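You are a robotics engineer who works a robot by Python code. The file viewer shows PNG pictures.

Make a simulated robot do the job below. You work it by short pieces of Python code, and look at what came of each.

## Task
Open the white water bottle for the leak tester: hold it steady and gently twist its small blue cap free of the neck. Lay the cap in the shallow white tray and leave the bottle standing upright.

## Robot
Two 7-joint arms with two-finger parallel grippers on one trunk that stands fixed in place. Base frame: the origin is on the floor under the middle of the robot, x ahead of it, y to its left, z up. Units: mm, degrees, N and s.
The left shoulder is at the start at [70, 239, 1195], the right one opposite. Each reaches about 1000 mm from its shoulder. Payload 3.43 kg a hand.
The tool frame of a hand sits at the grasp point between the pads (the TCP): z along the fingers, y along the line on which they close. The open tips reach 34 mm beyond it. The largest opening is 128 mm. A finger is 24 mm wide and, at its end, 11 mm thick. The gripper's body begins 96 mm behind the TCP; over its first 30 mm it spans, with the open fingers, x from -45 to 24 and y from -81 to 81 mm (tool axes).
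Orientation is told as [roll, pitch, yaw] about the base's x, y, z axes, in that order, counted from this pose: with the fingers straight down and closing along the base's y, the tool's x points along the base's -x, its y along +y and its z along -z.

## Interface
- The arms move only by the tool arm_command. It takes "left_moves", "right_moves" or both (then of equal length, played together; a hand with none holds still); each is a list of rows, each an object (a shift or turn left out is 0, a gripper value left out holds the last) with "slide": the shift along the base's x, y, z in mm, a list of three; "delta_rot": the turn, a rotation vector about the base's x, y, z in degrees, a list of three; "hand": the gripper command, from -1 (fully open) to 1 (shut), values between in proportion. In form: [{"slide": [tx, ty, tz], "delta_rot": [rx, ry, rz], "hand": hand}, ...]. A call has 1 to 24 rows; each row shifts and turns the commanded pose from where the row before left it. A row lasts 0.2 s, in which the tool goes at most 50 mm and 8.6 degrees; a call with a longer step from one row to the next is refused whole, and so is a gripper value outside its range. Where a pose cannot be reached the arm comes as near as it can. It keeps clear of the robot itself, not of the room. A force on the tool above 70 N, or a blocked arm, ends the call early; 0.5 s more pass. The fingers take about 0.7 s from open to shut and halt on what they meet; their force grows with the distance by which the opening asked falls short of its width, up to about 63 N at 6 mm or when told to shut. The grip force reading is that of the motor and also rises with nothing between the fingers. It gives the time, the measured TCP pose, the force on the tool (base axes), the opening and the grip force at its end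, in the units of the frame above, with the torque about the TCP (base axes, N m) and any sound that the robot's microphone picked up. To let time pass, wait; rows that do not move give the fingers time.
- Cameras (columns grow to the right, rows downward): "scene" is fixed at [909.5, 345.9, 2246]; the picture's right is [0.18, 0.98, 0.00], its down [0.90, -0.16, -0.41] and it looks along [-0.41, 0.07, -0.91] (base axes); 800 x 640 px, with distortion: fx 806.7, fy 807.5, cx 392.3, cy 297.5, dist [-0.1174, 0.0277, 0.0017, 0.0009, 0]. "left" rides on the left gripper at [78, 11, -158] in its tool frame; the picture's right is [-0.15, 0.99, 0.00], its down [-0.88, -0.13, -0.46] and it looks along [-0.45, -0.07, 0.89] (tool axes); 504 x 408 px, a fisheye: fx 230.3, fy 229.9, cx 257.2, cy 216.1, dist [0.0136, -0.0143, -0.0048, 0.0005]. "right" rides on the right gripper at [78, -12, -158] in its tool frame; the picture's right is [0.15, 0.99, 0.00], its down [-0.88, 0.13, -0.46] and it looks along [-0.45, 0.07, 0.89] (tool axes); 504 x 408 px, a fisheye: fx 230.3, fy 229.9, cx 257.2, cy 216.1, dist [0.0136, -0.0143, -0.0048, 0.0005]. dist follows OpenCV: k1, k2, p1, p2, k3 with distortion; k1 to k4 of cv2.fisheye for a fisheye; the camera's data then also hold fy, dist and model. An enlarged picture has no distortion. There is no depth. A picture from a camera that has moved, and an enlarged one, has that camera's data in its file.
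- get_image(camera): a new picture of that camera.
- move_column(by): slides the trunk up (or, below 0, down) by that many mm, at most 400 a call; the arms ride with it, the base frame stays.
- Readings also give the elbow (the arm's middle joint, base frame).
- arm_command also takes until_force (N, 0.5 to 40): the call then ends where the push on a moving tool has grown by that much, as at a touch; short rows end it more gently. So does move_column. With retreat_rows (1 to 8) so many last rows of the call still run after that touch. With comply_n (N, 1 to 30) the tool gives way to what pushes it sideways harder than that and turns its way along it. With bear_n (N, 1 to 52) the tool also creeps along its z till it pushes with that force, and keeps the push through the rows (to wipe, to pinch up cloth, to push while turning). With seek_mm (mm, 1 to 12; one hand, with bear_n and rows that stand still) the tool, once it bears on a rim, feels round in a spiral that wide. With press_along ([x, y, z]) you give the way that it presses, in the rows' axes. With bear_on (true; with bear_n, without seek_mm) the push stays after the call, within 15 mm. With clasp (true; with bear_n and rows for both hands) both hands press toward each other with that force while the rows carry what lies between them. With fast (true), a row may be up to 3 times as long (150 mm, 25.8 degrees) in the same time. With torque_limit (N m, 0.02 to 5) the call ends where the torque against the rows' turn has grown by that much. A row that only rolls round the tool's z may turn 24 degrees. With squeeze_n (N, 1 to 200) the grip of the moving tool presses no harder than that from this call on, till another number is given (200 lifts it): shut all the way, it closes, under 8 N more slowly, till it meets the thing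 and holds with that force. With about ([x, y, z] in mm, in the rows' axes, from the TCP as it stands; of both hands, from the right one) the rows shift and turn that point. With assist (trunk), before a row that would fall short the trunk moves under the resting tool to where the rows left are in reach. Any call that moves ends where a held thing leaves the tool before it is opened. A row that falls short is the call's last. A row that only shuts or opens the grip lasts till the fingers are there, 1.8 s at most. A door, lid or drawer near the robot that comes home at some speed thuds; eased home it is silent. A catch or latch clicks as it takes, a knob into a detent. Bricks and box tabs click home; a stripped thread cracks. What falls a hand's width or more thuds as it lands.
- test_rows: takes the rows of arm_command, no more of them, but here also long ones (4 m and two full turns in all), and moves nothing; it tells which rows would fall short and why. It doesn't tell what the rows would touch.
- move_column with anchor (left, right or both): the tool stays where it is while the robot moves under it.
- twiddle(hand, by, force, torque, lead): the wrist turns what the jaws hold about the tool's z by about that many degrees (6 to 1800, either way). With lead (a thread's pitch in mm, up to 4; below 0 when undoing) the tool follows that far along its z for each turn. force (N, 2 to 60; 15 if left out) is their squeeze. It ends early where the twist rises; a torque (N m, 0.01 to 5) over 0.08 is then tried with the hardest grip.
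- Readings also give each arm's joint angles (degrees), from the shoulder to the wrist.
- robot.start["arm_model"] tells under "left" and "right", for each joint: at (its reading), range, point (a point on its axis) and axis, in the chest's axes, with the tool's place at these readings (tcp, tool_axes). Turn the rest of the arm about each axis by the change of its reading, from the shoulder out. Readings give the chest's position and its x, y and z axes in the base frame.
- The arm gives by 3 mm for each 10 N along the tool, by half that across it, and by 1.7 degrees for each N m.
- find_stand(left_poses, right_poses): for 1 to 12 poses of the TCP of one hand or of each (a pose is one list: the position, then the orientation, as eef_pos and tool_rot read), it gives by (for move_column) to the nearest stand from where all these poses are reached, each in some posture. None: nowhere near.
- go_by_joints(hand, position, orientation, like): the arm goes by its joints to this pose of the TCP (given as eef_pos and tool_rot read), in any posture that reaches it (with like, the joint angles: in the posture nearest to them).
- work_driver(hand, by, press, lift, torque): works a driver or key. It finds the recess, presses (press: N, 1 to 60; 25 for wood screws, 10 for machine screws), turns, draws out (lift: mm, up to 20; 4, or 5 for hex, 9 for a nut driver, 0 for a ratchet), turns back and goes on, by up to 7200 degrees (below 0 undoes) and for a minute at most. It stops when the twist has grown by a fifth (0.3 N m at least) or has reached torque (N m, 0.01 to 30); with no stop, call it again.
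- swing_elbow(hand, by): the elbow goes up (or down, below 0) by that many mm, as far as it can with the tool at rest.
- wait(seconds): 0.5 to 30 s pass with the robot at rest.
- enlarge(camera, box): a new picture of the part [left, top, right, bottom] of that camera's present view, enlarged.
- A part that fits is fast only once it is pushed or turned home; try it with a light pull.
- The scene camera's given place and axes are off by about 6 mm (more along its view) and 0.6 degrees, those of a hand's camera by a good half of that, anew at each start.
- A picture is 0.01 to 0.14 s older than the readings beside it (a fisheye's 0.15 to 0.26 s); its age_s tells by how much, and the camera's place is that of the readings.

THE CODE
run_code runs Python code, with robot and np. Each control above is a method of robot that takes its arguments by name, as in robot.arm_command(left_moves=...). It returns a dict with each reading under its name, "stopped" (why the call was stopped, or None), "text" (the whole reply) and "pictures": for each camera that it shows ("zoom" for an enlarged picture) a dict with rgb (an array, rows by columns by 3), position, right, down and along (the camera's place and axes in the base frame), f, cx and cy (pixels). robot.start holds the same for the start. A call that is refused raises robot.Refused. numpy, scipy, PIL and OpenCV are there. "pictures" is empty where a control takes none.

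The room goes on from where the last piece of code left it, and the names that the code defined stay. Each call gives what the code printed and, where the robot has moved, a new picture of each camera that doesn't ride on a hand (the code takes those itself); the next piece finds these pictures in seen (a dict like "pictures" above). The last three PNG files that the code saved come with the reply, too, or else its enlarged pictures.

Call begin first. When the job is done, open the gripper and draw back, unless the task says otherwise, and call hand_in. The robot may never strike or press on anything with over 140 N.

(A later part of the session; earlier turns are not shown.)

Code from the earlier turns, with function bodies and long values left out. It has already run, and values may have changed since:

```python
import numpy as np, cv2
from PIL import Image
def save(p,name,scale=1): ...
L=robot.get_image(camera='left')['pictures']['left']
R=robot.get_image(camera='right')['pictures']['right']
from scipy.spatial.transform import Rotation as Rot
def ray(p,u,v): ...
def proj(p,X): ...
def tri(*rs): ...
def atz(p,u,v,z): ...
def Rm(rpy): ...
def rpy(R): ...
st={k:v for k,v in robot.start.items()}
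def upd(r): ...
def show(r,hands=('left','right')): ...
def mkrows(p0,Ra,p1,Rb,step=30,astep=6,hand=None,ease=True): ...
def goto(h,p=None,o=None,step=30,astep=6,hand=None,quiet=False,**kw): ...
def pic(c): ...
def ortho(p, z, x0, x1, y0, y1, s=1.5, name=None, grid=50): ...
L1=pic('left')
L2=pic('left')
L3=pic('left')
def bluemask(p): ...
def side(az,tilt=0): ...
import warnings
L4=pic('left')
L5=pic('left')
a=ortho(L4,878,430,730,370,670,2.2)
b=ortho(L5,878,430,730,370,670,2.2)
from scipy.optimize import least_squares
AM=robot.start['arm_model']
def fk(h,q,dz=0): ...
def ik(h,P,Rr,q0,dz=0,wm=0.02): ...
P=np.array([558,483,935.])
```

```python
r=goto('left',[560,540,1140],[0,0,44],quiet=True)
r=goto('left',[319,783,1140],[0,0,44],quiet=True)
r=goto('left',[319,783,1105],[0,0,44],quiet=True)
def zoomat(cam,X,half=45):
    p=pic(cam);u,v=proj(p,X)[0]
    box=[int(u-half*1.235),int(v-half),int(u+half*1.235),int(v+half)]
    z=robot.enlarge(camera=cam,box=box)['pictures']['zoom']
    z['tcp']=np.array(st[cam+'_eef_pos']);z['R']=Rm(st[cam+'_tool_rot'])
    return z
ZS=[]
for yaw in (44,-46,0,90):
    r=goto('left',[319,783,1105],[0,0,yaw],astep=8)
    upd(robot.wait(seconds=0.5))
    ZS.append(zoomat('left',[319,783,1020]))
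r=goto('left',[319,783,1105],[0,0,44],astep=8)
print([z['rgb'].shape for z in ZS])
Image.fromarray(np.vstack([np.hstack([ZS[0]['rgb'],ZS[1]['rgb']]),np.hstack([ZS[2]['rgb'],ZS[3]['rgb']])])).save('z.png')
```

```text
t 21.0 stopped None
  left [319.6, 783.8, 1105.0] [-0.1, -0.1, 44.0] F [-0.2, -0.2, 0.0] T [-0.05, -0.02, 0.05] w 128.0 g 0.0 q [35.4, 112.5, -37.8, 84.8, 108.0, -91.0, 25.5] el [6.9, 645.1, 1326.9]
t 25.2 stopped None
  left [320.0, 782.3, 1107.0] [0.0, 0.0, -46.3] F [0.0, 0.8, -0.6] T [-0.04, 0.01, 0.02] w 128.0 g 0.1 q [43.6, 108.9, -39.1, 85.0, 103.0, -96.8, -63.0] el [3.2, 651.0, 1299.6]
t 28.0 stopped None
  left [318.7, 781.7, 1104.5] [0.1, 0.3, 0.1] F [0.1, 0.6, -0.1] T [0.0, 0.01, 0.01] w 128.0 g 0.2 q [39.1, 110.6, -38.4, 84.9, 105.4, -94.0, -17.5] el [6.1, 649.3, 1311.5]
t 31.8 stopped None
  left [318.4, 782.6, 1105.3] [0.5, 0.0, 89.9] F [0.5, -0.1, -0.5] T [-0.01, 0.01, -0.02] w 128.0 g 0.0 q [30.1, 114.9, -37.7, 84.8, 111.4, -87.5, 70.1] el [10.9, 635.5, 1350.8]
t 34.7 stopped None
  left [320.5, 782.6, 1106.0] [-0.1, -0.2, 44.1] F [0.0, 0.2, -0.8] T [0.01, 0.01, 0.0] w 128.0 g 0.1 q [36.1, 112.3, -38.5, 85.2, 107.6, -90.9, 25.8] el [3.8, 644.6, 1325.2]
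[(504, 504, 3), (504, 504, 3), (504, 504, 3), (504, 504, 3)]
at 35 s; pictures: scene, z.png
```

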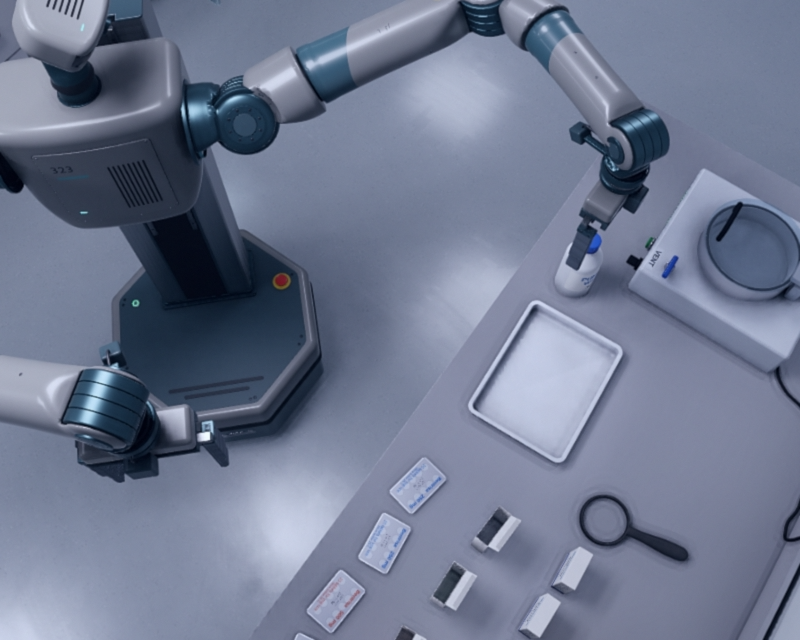

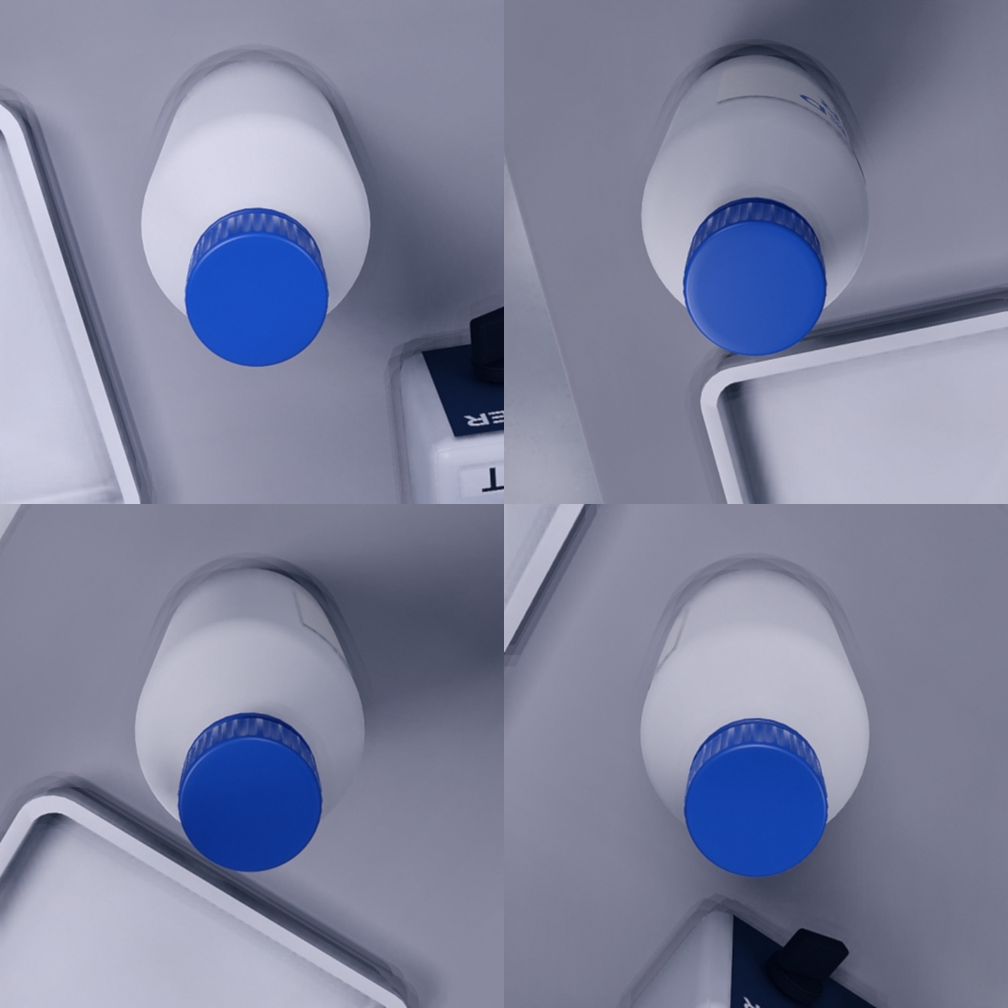

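```python
def contour(p,near=None):
    m=bluemask(p).astype(np.uint8)
    a=p['rgb'].astype(float);m=(((a[...,2]-a[...,0])>48)&((a[...,2]-a[...,1])>30)).astype(np.uint8)
    m=cv2.morphologyEx(m,cv2.MORPH_CLOSE,np.ones((5,5),np.uint8))
    cs,_=cv2.findContours(m,cv2.RETR_EXTERNAL,cv2.CHAIN_APPROX_NONE)
    if near is None: c=max(cs,key=cv2.contourArea)
    else:
        cs=[c for c in cs if cv2.contourArea(c)>60];c=min(cs,key=lambda c:np.linalg.norm(c[:,0].mean(0)-near))
    return c[:,0].astype(float)
TOOLCAM={'left':(np.array([78,11,-158.]),)}
def camcorr(p,e):
    # e: shift(3) in cam axes, rot(3, deg) in cam axes
    C=np.stack([p['right'],p['down'],p['along']],1)
    C2=C@Rot.from_rotvec(e[3:],degrees=True).as_matrix()
    q=dict(p);q['position']=p['position']+C@e[:3];q['right'],q['down'],q['along']=C2.T
    return q
def camcorr_z(p,e,Cmain):
    T=Cmain@Rot.from_rotvec(e[3:],degrees=True).as_matrix()@Cmain.T
    q=dict(p);q['position']=p['position']+Cmain@e[:3]
    for k in('right','down','along'):q[k]=T@p[k]
    return q
Ct=np.array([[-0.15,0.99,0],[-0.88,-0.13,-0.46],[-0.45,-0.07,0.89]]).T
u_,s_,vt_=np.linalg.svd(Ct);Ct=u_@vt_
def cc(p,e):
    return camcorr_z(p,e,p['R']@Ct) if 'R' in p else camcorr(p,e)
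th=np.linspace(0,2*np.pi,72,endpoint=False);dirs=np.stack([np.cos(th[::3]),np.sin(th[::3])],1)
def cyl(x,y,z,r,h):
    ring=np.stack([x+r*np.cos(th),y+r*np.sin(th),0*th],1)
    return np.vstack([ring*[1,1,0]+[0,0,z-0.5],ring+[0,0,z-h]])
obs=[]
for p in ZS+[L,L1,L2,L3]:
    c=contour(p,proj(p,[319,783,1034])[0]);obs.append((p,(c@dirs.T).max(0)+0.5,(1.0 if 'R' in p else 0.5)))
def f(v):
    e=v[5:];res=[]
    for p,sup,sg in obs:
        res.append(((proj(cc(p,e),cyl(*v[:5]))@dirs.T).max(0)-sup)/sg/3)
    res.append(e/np.array([2,2,2,.3,.3,.3]))
    return np.concatenate(res)
s=least_squares(f,[319,783,1042,17,18,0,0,0,0,0,0]);print(s.x.round(2),np.sqrt((s.fun**2).mean()))
EL=s.x[5:];print([np.round(np.sqrt((s.fun[i*24:(i+1)*24]**2).mean())*3,2) for i in range(8)])
# draw bottle model
ims=[]
for p in [ZS[0],ZS[1]]:
    im=p['rgb'].copy();q=cc(p,EL)
    for rr,zz in[(s.x[3],s.x[2]),(s.x[3],s.x[2]-s.x[4]),(35,990),(35,880)]:
        for u,v in proj(q,np.stack([s.x[0]+rr*np.cos(th),s.x[1]+rr*np.sin(th),0*th+zz],1)): cv2.circle(im,(int(round(u)),int(round(v))),1,(255,0,0),-1)
    ims.append(im)
Image.fromarray(np.hstack(ims)).save('z.png')
```

```text
[ 3.18770e+02  7.84870e+02  1.04011e+03  1.75000e+01  2.15600e+01
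  2.68000e+00 -3.79000e+00 -1.72000e+00 -3.30000e-01 -2.30000e-01
  5.40000e-01] 0.7705053737350138
[np.float64(1.91), np.float64(2.55), np.float64(3.98), np.float64(1.03), np.float64(1.77), np.float64(1.21), np.float64(1.19), np.float64(2.61)]
at 35 s; pictures: z.png
```

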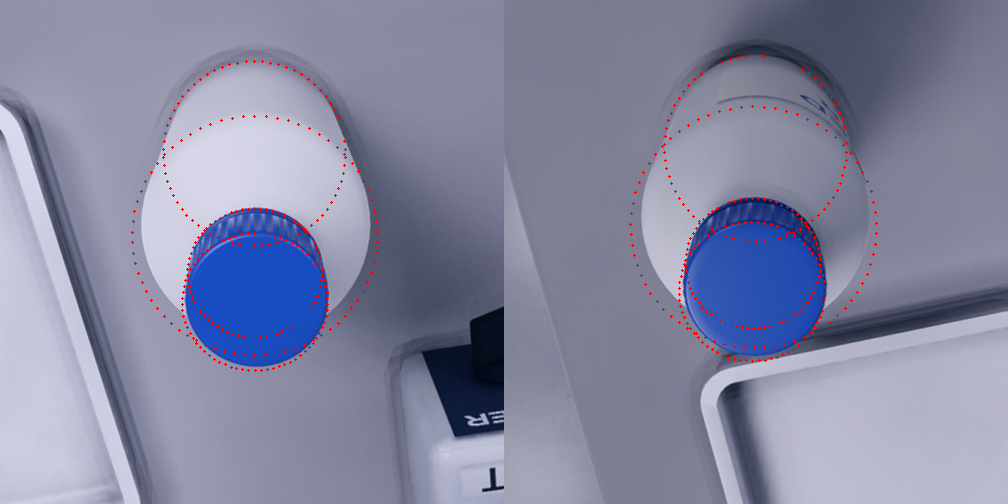

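```python
B0=np.array([318.8,784.9])
S_init=robot.enlarge(camera='scene',box=[500,200,680,344])['pictures']['zoom']
r=goto('left',[*B0,1070],[0,0,44],quiet=True)
r=goto('left',[*B0,966],[0,0,44],step=15,until_force=8)
save(pic('left'),'l.png',2)
if not r['stopped']:
    r=upd(robot.arm_command(left_moves=[{'hand':1}]+[{}]*4,squeeze_n=22));show(r,('left',))
    save(pic('left'),'l2.png',2)
```

```text
t 40.9 stopped None
  left [319.9, 787.4, 965.5] [-0.4, 0.2, 44.0] F [0.3, 0.0, 0.4] T [-0.01, -0.02, -0.02] w 128.0 g 0.2 q [38.1, 108.5, -57.3, 88.3, 105.9, -73.3, 26.1] el [17.9, 657.1, 1292.8]
t 46.2 stopped None
  left [318.6, 786.9, 965.4] [-0.1, 0.5, 44.1] F [0.2, -0.4, -0.2] T [0.0, -0.03, 0.0] w 65.5 g 19.2 q [38.0, 108.5, -57.2, 88.3, 105.8, -73.4, 26.2] el [18.5, 651.8, 1293.0]
at 46 s; pictures: scene, l.png, l2.png
```

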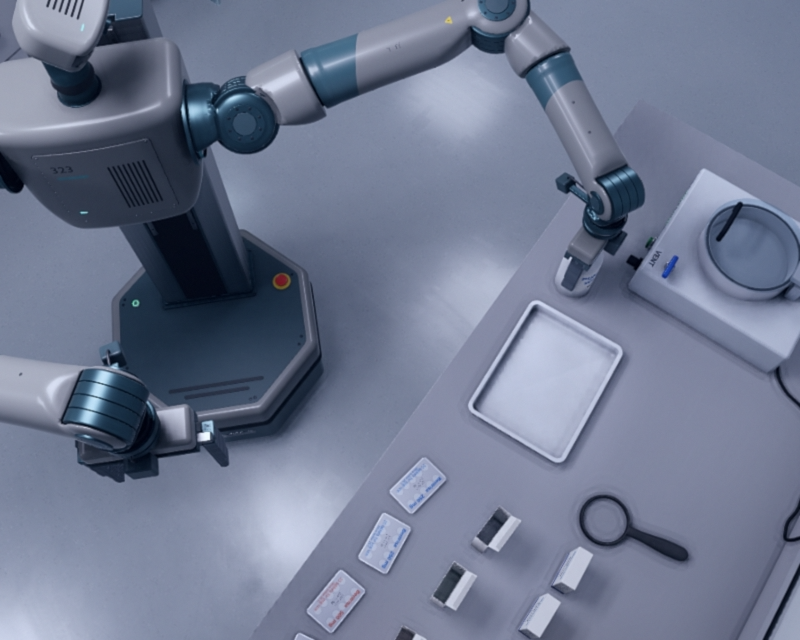

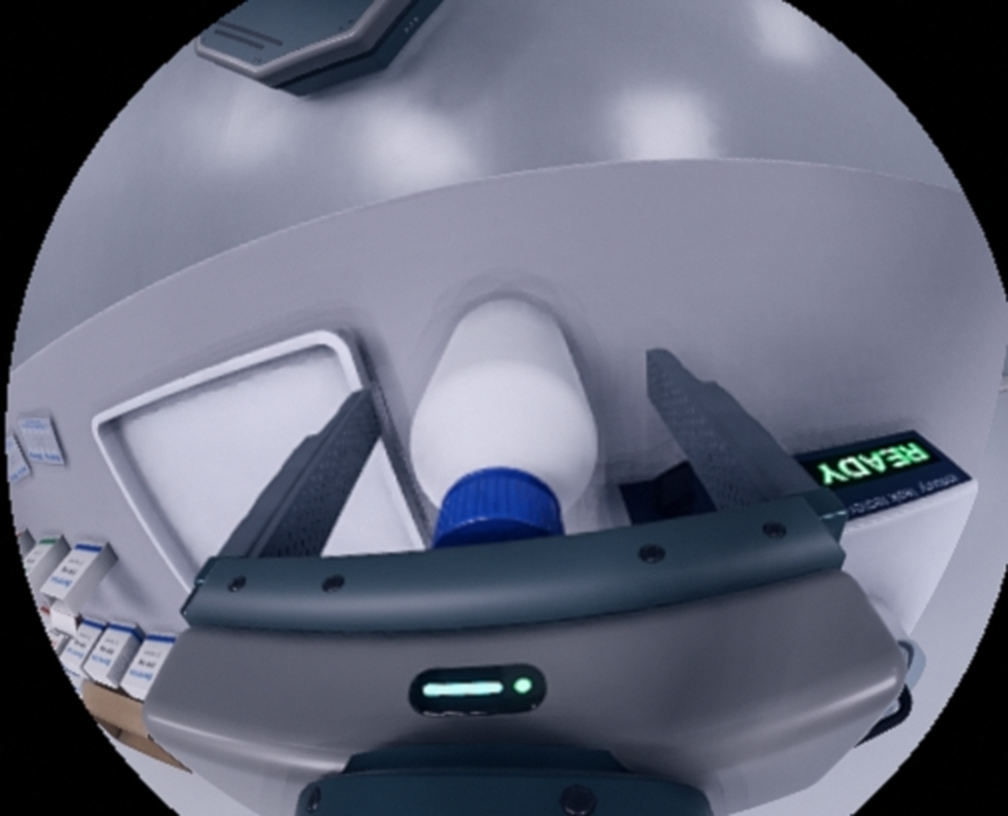

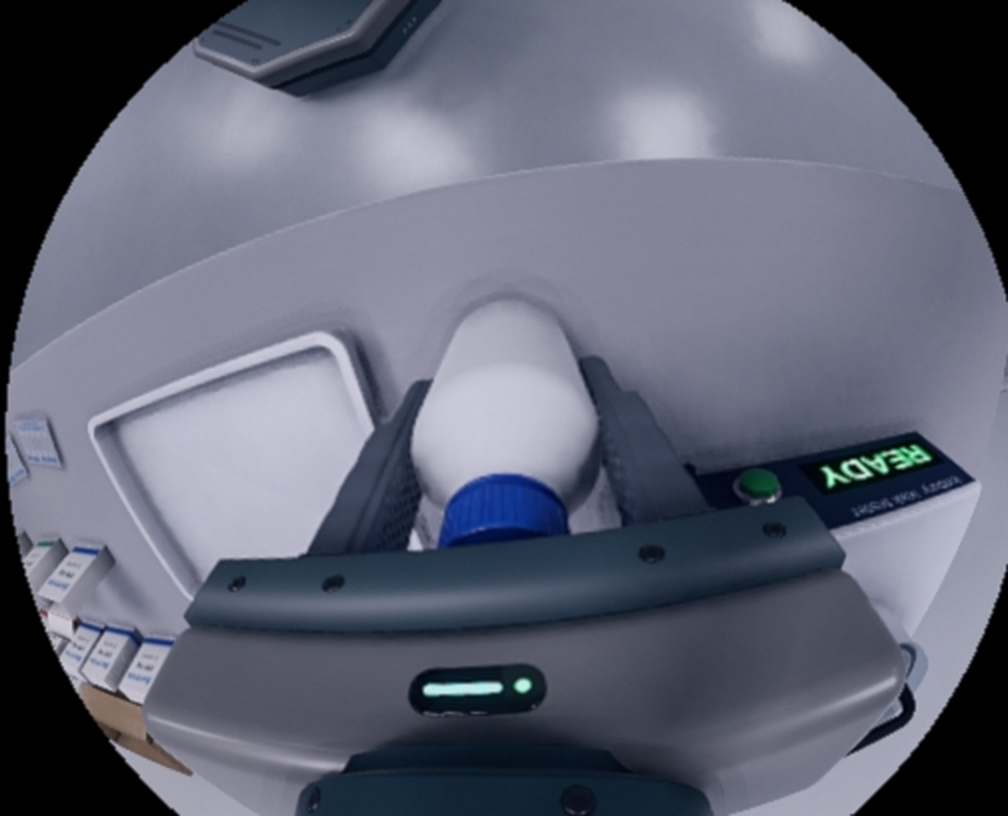

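```python
G0=(np.array(st['left_eef_pos']),np.array(st['left_tool_rot']))
r=goto('left',G0[0]+[0,0,60],None,step=12)
r=upd(robot.wait(seconds=1));show(r,('left',))
PB=np.array([558,484.])
if abs(r['left_width']-65.5)<2:
    r=goto('left',[*PB,G0[0][2]+60],G0[1],step=22)
    save(pic('left'),'l.png',2)
```

```text
t 48.5 stopped None
  left [318.4, 787.1, 1025.7] [0.0, 0.5, 44.1] F [0.2, -0.4, -3.4] T [0.0, -0.01, 0.01] w 65.5 g 18.3 q [38.1, 110.4, -49.9, 87.4, 106.7, -81.2, 25.8] el [11.7, 651.0, 1309.0]
t 49.5 stopped None
  left [318.5, 787.0, 1025.9] [0.0, 0.5, 44.1] F [0.5, 1.1, -2.6] T [0.0, -0.02, -0.02] w 65.5 g 18.5 q [38.1, 110.4, -49.9, 87.4, 106.7, -81.2, 25.8] el [11.7, 651.0, 1309.0]
t 54.1 stopped None
  left [557.5, 483.7, 1025.1] [-0.2, 0.2, 43.7] F [-0.1, 0.0, -2.7] T [0.01, 0.01, 0.02] w 65.5 g 18.7 q [75.4, 66.5, -58.4, 100.2, 87.3, -108.6, 75.3] el [262.2, 619.3, 1159.0]
at 54 s; pictures: scene, l.png
```

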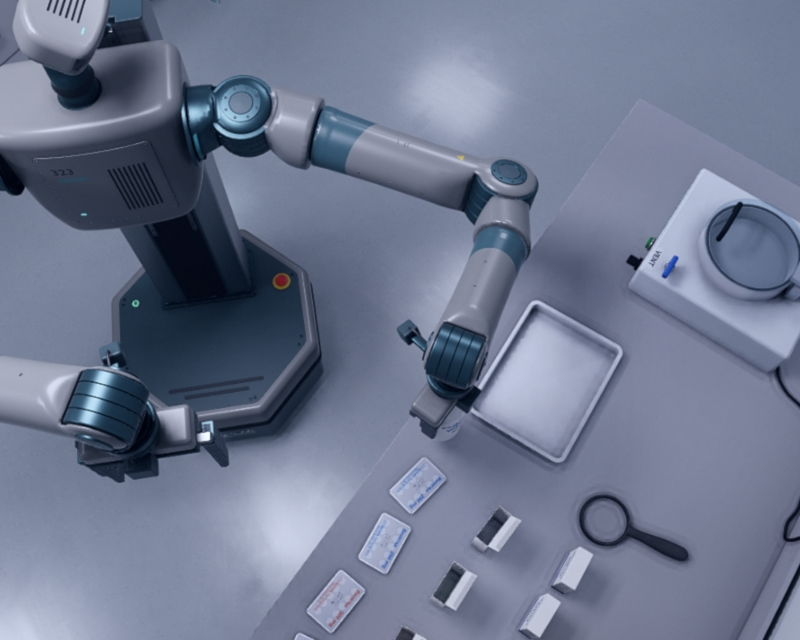

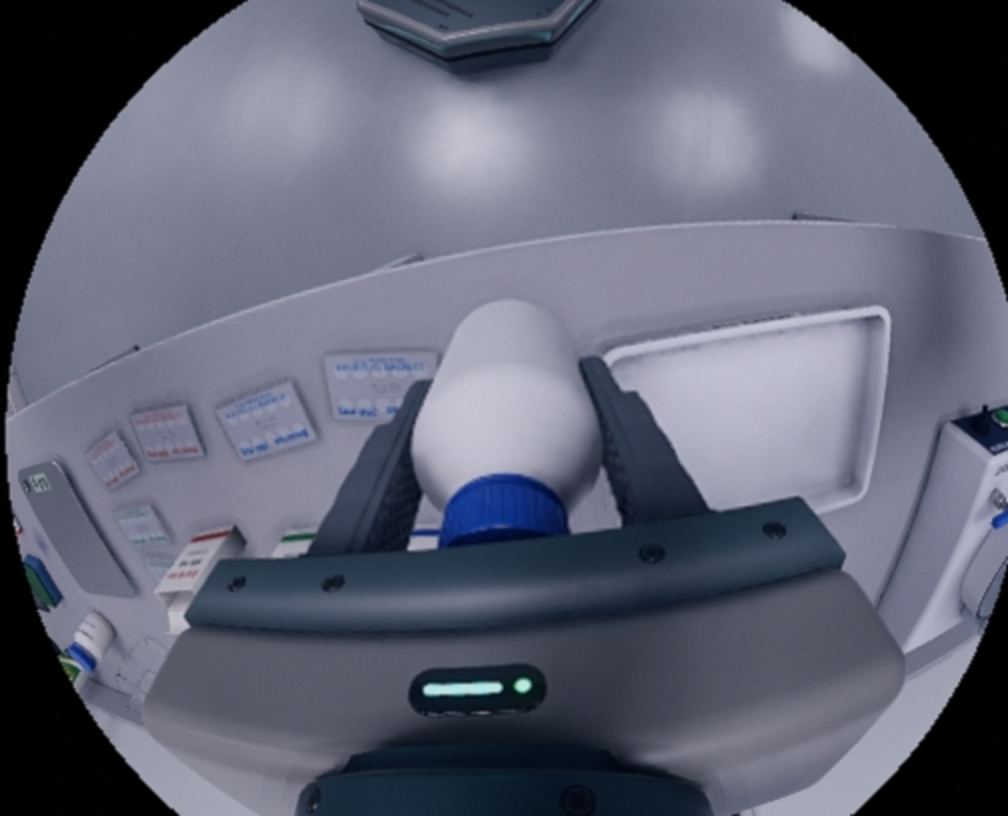

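```python
r=goto('left',[*PB,G0[0][2]+8],G0[1],step=12)
r=upd(robot.arm_command(left_moves=[{'slide':[0,0,-1.5]}]*9,until_force=3));show(r,('left',))
r=upd(robot.wait(seconds=0.6));show(r,('left',))
save(pic('left'),'l.png',2)
```

```text
t 56.0 stopped None
  left [557.4, 483.6, 974.3] [-0.3, 0.3, 44.3] F [0.7, -0.7, -3.5] T [0.04, -0.02, 0.04] w 65.5 g 17.8 q [69.8, 67.3, -59.5, 101.0, 84.7, -102.7, 75.2] el [254.6, 623.1, 1142.4]
t 58.1 stopped stopped in row 8 (left hand): the force on the tool changed by as much as was asked; the commanded pose now lies on the row's line, as far along as the tool got
  left [559.4, 483.3, 965.0] [-0.3, 0.3, 44.3] F [-0.2, -0.6, -1.5] T [0.01, 0.03, 0.01] w 65.5 g 18.7 q [68.9, 67.3, -59.7, 101.0, 84.2, -101.8, 75.1] el [252.3, 626.5, 1139.1]
t 58.8 stopped None
  left [559.3, 483.4, 965.0] [-0.3, 0.3, 44.3] F [-0.2, -0.9, -2.9] T [0.01, 0.03, 0.01] w 65.5 g 18.7 q [68.9, 67.4, -59.7, 101.0, 84.2, -101.7, 75.1] el [252.3, 626.5, 1139.1]
at 59 s; pictures: scene, l.png
```

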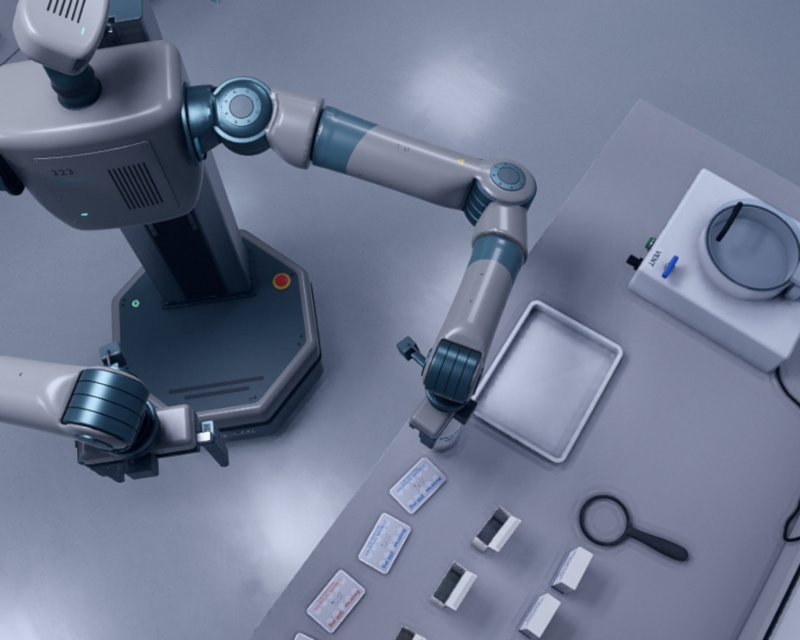

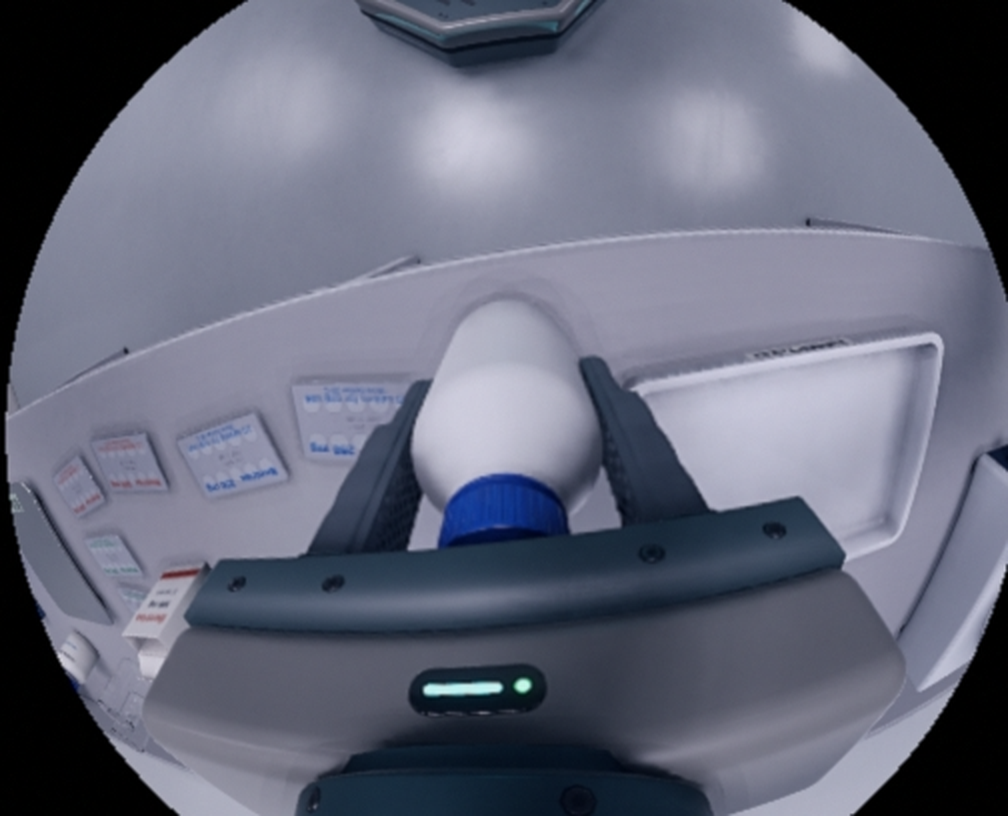

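```python
r=upd(robot.arm_command(left_moves=[{'slide':[0,0,-0.5]}]*2+[{}]*3));show(r,('left',))
if r['left_ft_force'][2]<-1.5:
    r=upd(robot.arm_command(left_moves=[{'slide':[0,0,-0.5]}]*2+[{}]*3));show(r,('left',))
G1=(np.array(st['left_eef_pos']),np.array(st['left_tool_rot']))
r=upd(robot.arm_command(left_moves=[{'hand':-0.2},{'hand':-0.5},{'hand':-1},{}]));show(r,('left',))
r=goto('left',[*G1[0][:2],1110],[0,0,44],step=20)
save(pic('left'),'l.png',2)
```

```text
t 59.8 stopped None
  left [559.3, 483.4, 965.0] [-0.3, 0.3, 44.3] F [0.0, -1.1, -1.6] T [-0.01, 0.04, 0.05] w 65.5 g 17.8 q [68.9, 67.4, -59.7, 101.0, 84.2, -101.7, 75.1] el [252.3, 626.5, 1139.1]
t 60.9 stopped None
  left [559.2, 483.1, 965.0] [-0.1, 0.2, 44.1] F [0.8, -0.1, 2.3] T [0.05, 0.11, -0.01] w 65.5 g 18.2 q [68.9, 67.3, -59.7, 100.9, 84.1, -101.8, 75.0] el [252.3, 626.5, 1139.1]
t 63.1 stopped None
  left [557.4, 483.1, 965.3] [-0.2, 0.5, 44.3] F [-0.3, 0.2, -0.2] T [0.0, -0.06, -0.01] w 127.5 g 0.1 q [68.9, 67.3, -59.6, 101.0, 84.4, -101.8, 75.1] el [252.3, 626.5, 1139.1]
t 65.8 stopped None
  left [562.0, 484.6, 1107.9] [0.0, 0.1, 44.1] F [1.0, -0.6, -1.0] T [-0.03, 0.0, 0.0] w 127.5 g 0.1 q [98.1, 65.9, -76.6, 95.9, 95.6, -110.3, 75.6] el [270.3, 620.7, 1229.3]
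at 66 s; pictures: scene, l.png
```

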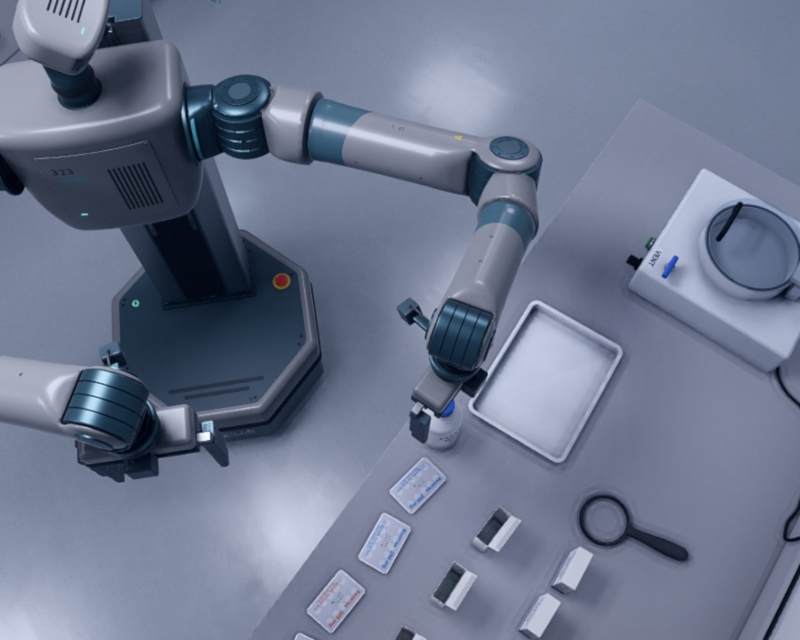

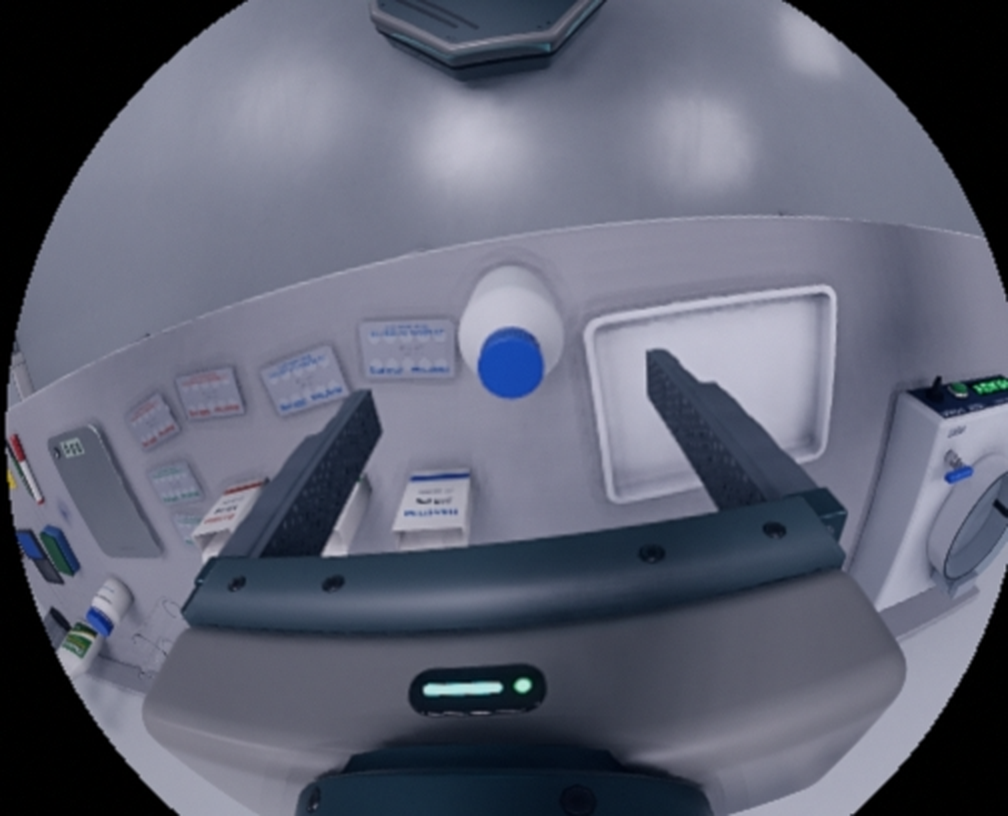

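```python
r=upd(robot.swing_elbow(hand='left',by=150));show(r,('left',))
r=upd(robot.move_column(by=-150,anchor='left'));show(r);print(r['chest position'])
for dz in (-150,):
    for z in (1030,1110): print(ik('left',np.array([558,483,z]),Rm([0,0,44]),st['left_joint angles'],dz))
    for az in (65,70,75):
        print(az,ik('right',np.array([558,482,940.]),side(az),[90,-10,-80,50,0,0,0],dz),robot.find_stand(right_poses=[[558,482,940,*rpy(side(az)).tolist()]])['text'])
```

```text
t 68.2 stopped None
  left [561.8, 484.7, 1107.6] [0.0, 0.2, 44.1] F [0.8, 0.7, -0.1] T [-0.03, 0.0, -0.01] w 127.5 g 0.0 q [143.4, 57.8, -143.3, 95.9, 114.9, -83.3, 68.2] el [235.3, 591.2, 1373.5]
t 71.0 stopped None
  left [562.0, 484.5, 1107.9] [0.0, 0.2, 44.1] F [0.3, 0.0, -0.2] T [-0.02, 0.01, 0.01] w 127.5 g 0.1 q [150.6, 50.6, -139.1, 82.0, 122.9, -98.3, 62.0] el [236.1, 556.4, 1280.2]
  right [626.5, 94.8, 1078.7] [-0.1, 0.1, 0.0] F [0.1, -0.6, -0.1] T [0.01, -0.01, 0.02] w 128.1 g 0.0 q [110.7, -3.2, -77.9, 59.0, -77.2, 109.4, -113.4] el [467.0, -179.8, 1198.7]
[4.4, 1.6, 1041.2]
(array([ 136.,   60., -123.,   91.,  111.,  -99.,   69.]), 0.0, array([ 246.,  598., 1204.]))
(array([ 142.,   55., -124.,   82.,  116., -105.,   66.]), 0.0, array([ 248.,  574., 1246.]))
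65 (array([ 75., -19., -90.,  75., -13., -29., -92.]), 0.0, array([451., -70., 942.])) by: -100.0
70 (array([ 76., -18., -90.,  74., -13., -22., -91.]), 0.0, array([455., -77., 946.])) by: -100.0
75 (array([ 76., -17., -90.,  72., -15., -14., -89.]), 0.0, array([458., -82., 949.])) by: -100.0
at 71 s; pictures: scene
```

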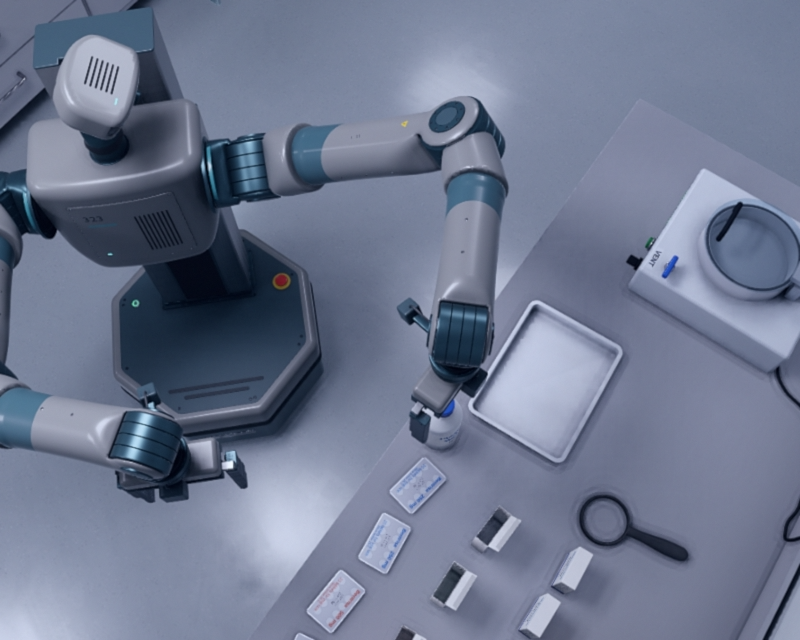

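```python
AZ=70;dR=np.array([np.cos(np.radians(AZ)),np.sin(np.radians(AZ)),0])
Pg=np.array([558,482,940.])
Ps=Pg-230*dR+[0,0,40]
qs,e,el=ik('right',Ps,side(AZ),[76,-10,-90,90,-13,-22,-91],-153);print(Ps,qs,e,el)
q0=np.array(st['right_joint angles'])
for t in np.linspace(0,1,9):
    p,Rr,_=fk('right',q0+(qs-q0)*t,-153);print(p.round(0),round(.72*p[0]+.69*p[1]-676),Rr[:,2].round(2))
```

```text
[479.33536704 265.87069722 980.        ] [  76.   10.  -87.  121.   -2.  -41. -102.] 0.0 [ 486. -280.  939.]
[ 621.   92. 1082.] -165 [ 0.  0. -1.]
[ 589.  171. 1042.] -134 [-0.1   0.3  -0.95]
[ 541.  236. 1028.] -124 [-0.24  0.57 -0.79]
[ 494.  282. 1036.] -126 [-0.34  0.76 -0.55]
[ 462.  309. 1055.] -130 [-0.37  0.89 -0.27]
[ 452.  317. 1070.] -131 [-0.27  0.96 -0.02]
[ 461.  312. 1066.] -129 [-0.09  0.99  0.12]
[ 476.  295. 1034.] -130 [0.14 0.98 0.12]
[484. 265. 975.] -145 [ 0.35  0.94 -0.01]
at 71 s; pictures: none, as the robot has not moved
```

```python
r=upd(robot.go_by_joints(hand='right',position=Ps.tolist(),orientation=rpy(side(AZ)).tolist(),like=qs.tolist()));show(r)
print(np.round(Rm(st['right_tool_rot']),3))
rows=mkrows(st['right_eef_pos'],Rm(st['right_tool_rot']),Pg-120*dR,side(AZ))+mkrows(Pg-120*dR,side(AZ),Pg+5*dR,side(AZ))
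print(robot.test_rows(right_moves=rows)['text'])
RR=pic('right');save(RR,'r.png',2)
```

```text
t 76.5 stopped None
  left [561.0, 484.1, 1109.0] [0.0, 0.1, 44.1] F [1.0, 0.2, 0.5] T [0.02, -0.01, -0.01] w 127.5 g 0.1 q [150.5, 50.7, -139.3, 82.3, 122.8, -97.9, 62.1] el [234.7, 557.1, 1285.2]
  right [478.7, 267.1, 980.0] [23.1, 89.8, -86.8] F [-0.5, 0.6, -0.2] T [0.05, -0.03, 0.0] w 128.1 g 0.0 q [83.2, 9.9, -94.0, 122.0, -9.3, -42.1, -89.1] el [492.0, -280.4, 991.7]
[[-0.     0.94   0.34 ]
 [ 0.003 -0.34   0.94 ]
 [ 1.     0.001 -0.003]]
every row is in reach
at 76 s; pictures: scene, r.png
```

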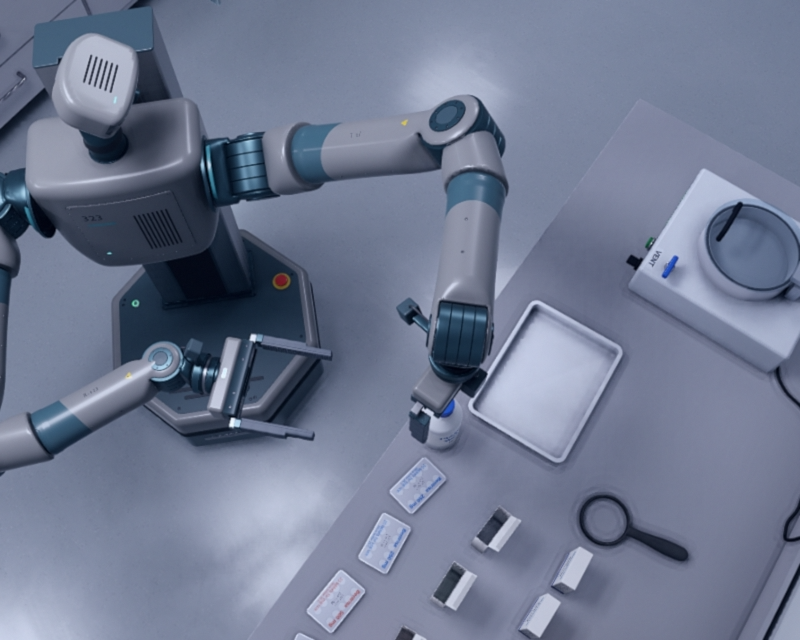

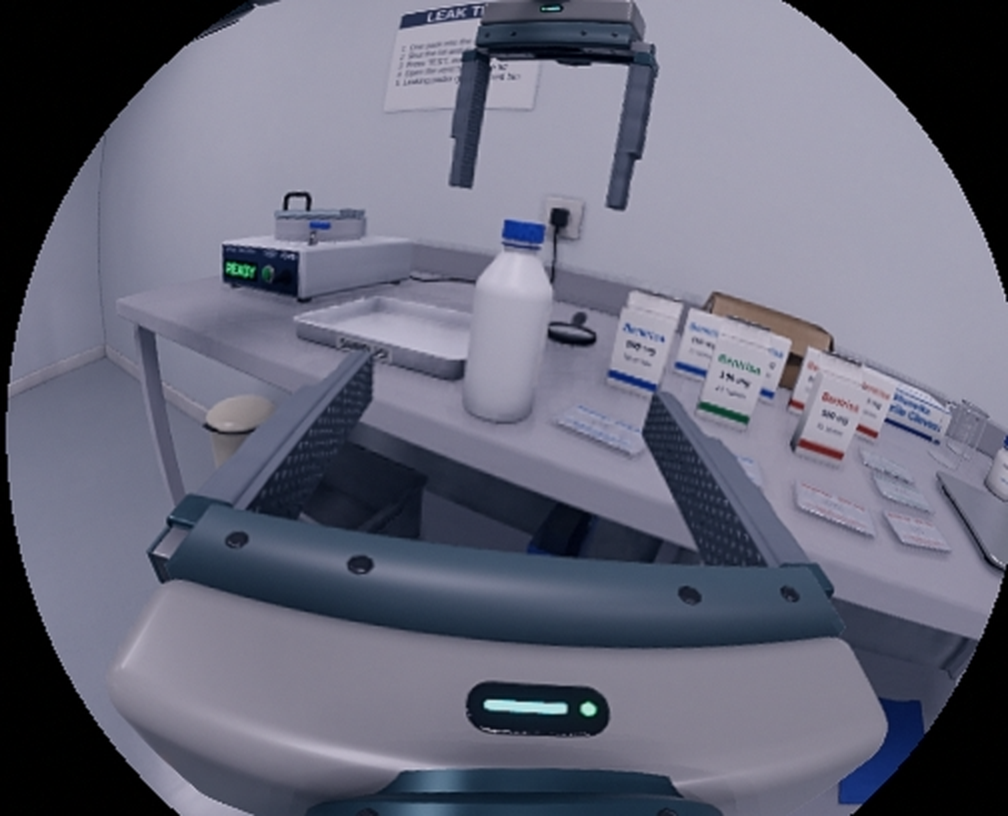

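```python
def fitcap(ps,x0,fixz=None):
    ob=[]
    for p in ps:
        c=contour(p,proj(p,[x0[0],x0[1],x0[2]-8])[0]);ob.append((cc(p,EL),(c@dirs.T).max(0)+0.5))
    def f(v):
        return np.concatenate([(proj(p,cyl(v[0],v[1],x0[2],v[2],v[3]))@dirs.T).max(0)-sup for p,sup in ob])
    s=least_squares(f,[x0[0],x0[1],17,20]);return s.x.round(1),round(float(np.sqrt((s.fun**2).mean())),2)
print([fitcap([z],[319,785,1040.1]) for z in ZS])
z=zoomat('left',[558,482,1020]);c1=fitcap([z],[558,482,1040]);print(c1)
Pg=np.array([c1[0][0],c1[0][1],945.])
r=goto('right',Pg-110*dR,side(AZ))
zr=zoomat('right',[*Pg[:2],960],half=85)
im=zr['rgb'].copy()
for rr,zz in[(17,1040),(17,1020),(33,985),(33,877)]:
    for u,v in proj(zr,np.stack([Pg[0]+rr*np.cos(th),Pg[1]+rr*np.sin(th),0*th+zz],1)): cv2.circle(im,(int(round(u)),int(round(v))),1,(255,0,0),-1)
Image.fromarray(np.hstack([z['rgb'],zr['rgb'],im])).save('z.png')
```

```text
[(array([318. , 784.8,  17.5,  20.5]), 0.27), (array([318.9, 785.8,  17.3,  21.4]), 0.21), (array([319.2, 783.6,  17.4,  20.9]), 0.22), (array([318.6, 785.1,  17.6,  20.6]), 0.23)]
(array([558.4, 482.1,  17.4,  20.5]), 0.22)
t 78.7 stopped None
  right [520.1, 377.0, 945.8] [-158.5, 89.8, 91.4] F [-0.2, 0.4, 0.2] T [-0.01, 0.0, -0.01] w 128.1 g 0.0 q [78.5, -3.6, -93.6, 100.1, -13.8, -34.3, -88.0] el [487.9, -177.6, 959.6]
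at 79 s; pictures: scene, z.png
```

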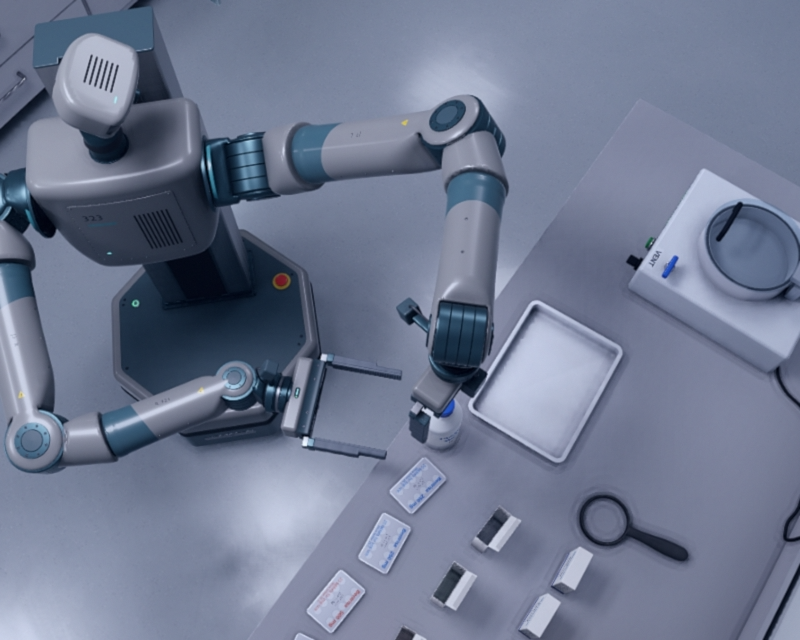

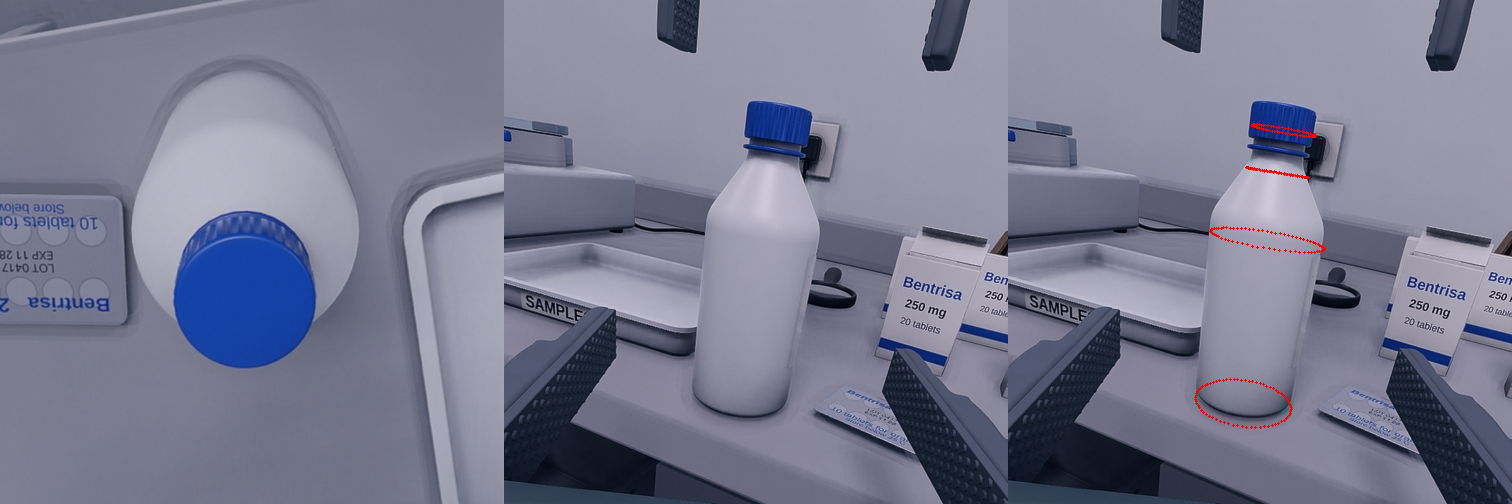

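```python
print(st['left_eef_pos'],st['left_tool_rot'],st['left_width'])
zr=zoomat('right',[*Pg[:2],1050],half=45)
im=cv2.resize(zr['rgb'],None,fx=2,fy=2,interpolation=cv2.INTER_CUBIC)
Rl=Rm(st['left_tool_rot']);pl=np.array(st['left_eef_pos']);w=st['left_width']/2
for sy in(-1,1):
    pts=[pl+Rl@np.array([sx*12,sy*(w+t),34]) for sx,t in[(-1,0),(1,0),(1,11),(-1,11)]]
    uv=(proj(zr,pts)*2+.5).round().astype(np.int32);cv2.polylines(im,[uv],True,(255,0,0),1)
for rr,zz in[(17,1050),(17,1040),(17,1030)]:
    for u,v in proj(zr,np.stack([Pg[0]+rr*np.cos(th),Pg[1]+rr*np.sin(th),0*th+zz],1)): cv2.circle(im,(int(round(2*u)),int(round(2*v))),1,(255,255,0),-1)
Image.fromarray(im).save('z.png')
```

```text
[561.0, 484.1, 1109.1] [0.0, 0.1, 44.1] 127.5
at 79 s; pictures: z.png
```

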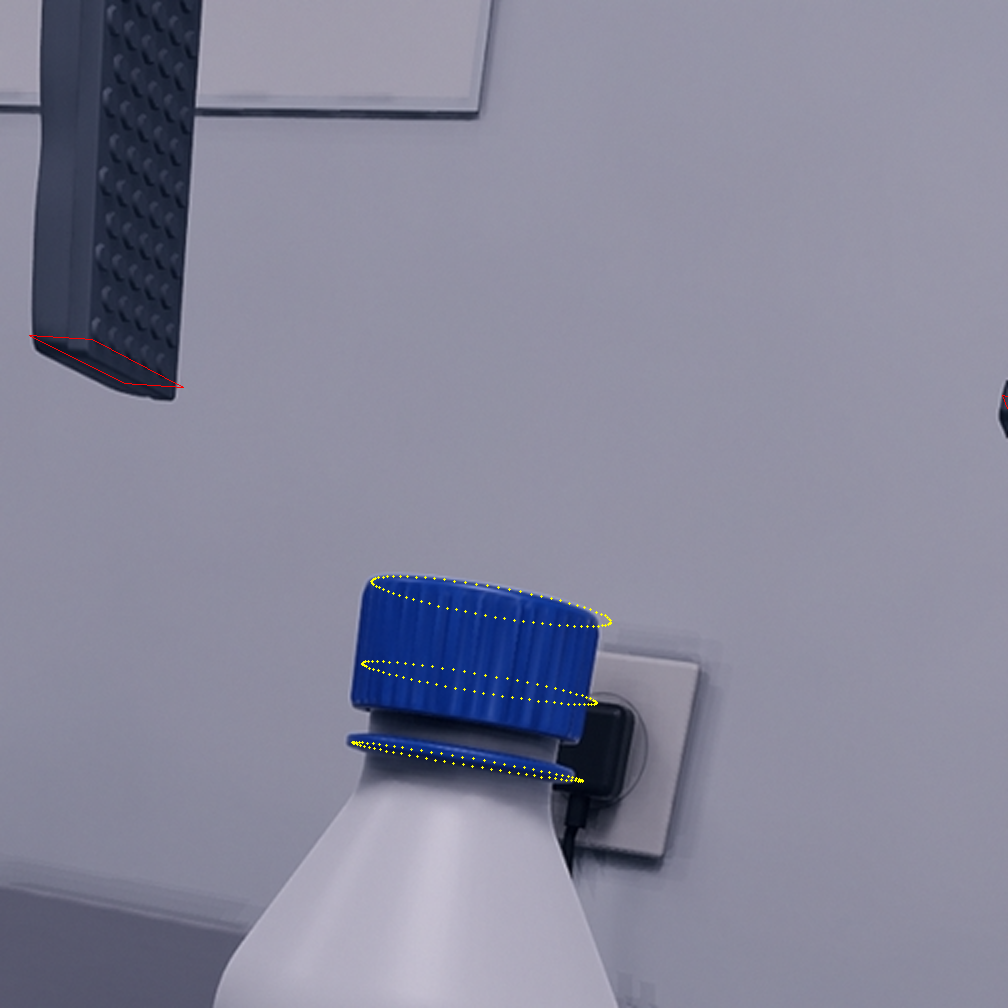

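```python
Pg=np.array([558.2,482.2,950.])
r=goto('right',Pg-60*dR,side(AZ),step=20)
r=goto('right',Pg+2*dR,side(AZ),step=12,until_force=6)
print(r['text'])
save(pic('right'),'r.png',2);save(pic('left'),'l.png',2)
```

```text
t 80.4 stopped None
  right [538.9, 426.7, 949.8] [-165.2, 89.7, 84.8] F [0.5, 0.1, 0.2] T [0.01, -0.02, 0.0] w 128.1 g 0.1 q [78.9, -9.8, -92.9, 89.3, -13.7, -29.7, -87.2] el [476.0, -133.2, 965.6]
t 83.5 stopped None
  right [558.9, 484.0, 949.6] [-3.4, 89.7, -113.4] F [0.1, -0.6, 0.6] T [0.02, 0.0, 0.03] w 128.1 g 0.1 q [79.1, -17.7, -92.3, 75.1, -13.8, -23.4, -86.2] el [460.4, -76.4, 969.2]
time: 83.5
left_eef_pos: [561.1, 484.3, 1108.9]
left_tool_rot: [0.0, 0.1, 44.1]
left_ft_force: [-0.2, 0.6, 0.5]
left_wrist_torque: [0.0, 0.01, 0.0]
left_width: 127.5
left_grasp_force: 0.1
left_joint angles: [150.5, 50.6, -139.3, 82.4, 122.8, -97.9, 62.3]
left_elbow: [234.5, 558.4, 1283.6]
right_eef_pos: [558.9, 484.0, 949.6]
right_tool_rot: [-3.4, 89.7, -113.4]
right_ft_force: [0.1, -0.6, 0.6]
right_wrist_torque: [0.02, 0.0, 0.03]
right_width: 128.1
right_grasp_force: 0.1
right_joint angles: [79.1, -17.7, -92.3, 75.1, -13.8, -23.4, -86.2]
right_elbow: [460.4, -76.4, 969.2]
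right joints allow a turn about the tool's z of: [90.0, -140.0]
trunk travel left (down, up): [-522.0, 418.0]
chest position: [3.7, 3.4, 1044.3]
chest axes: [[1.0, 0.0, -0.0038], [0.0, 1.0, -0.0029], [0.0038, 0.0029, 1.0]]
at 83 s; pictures: scene, r.png, l.png
```

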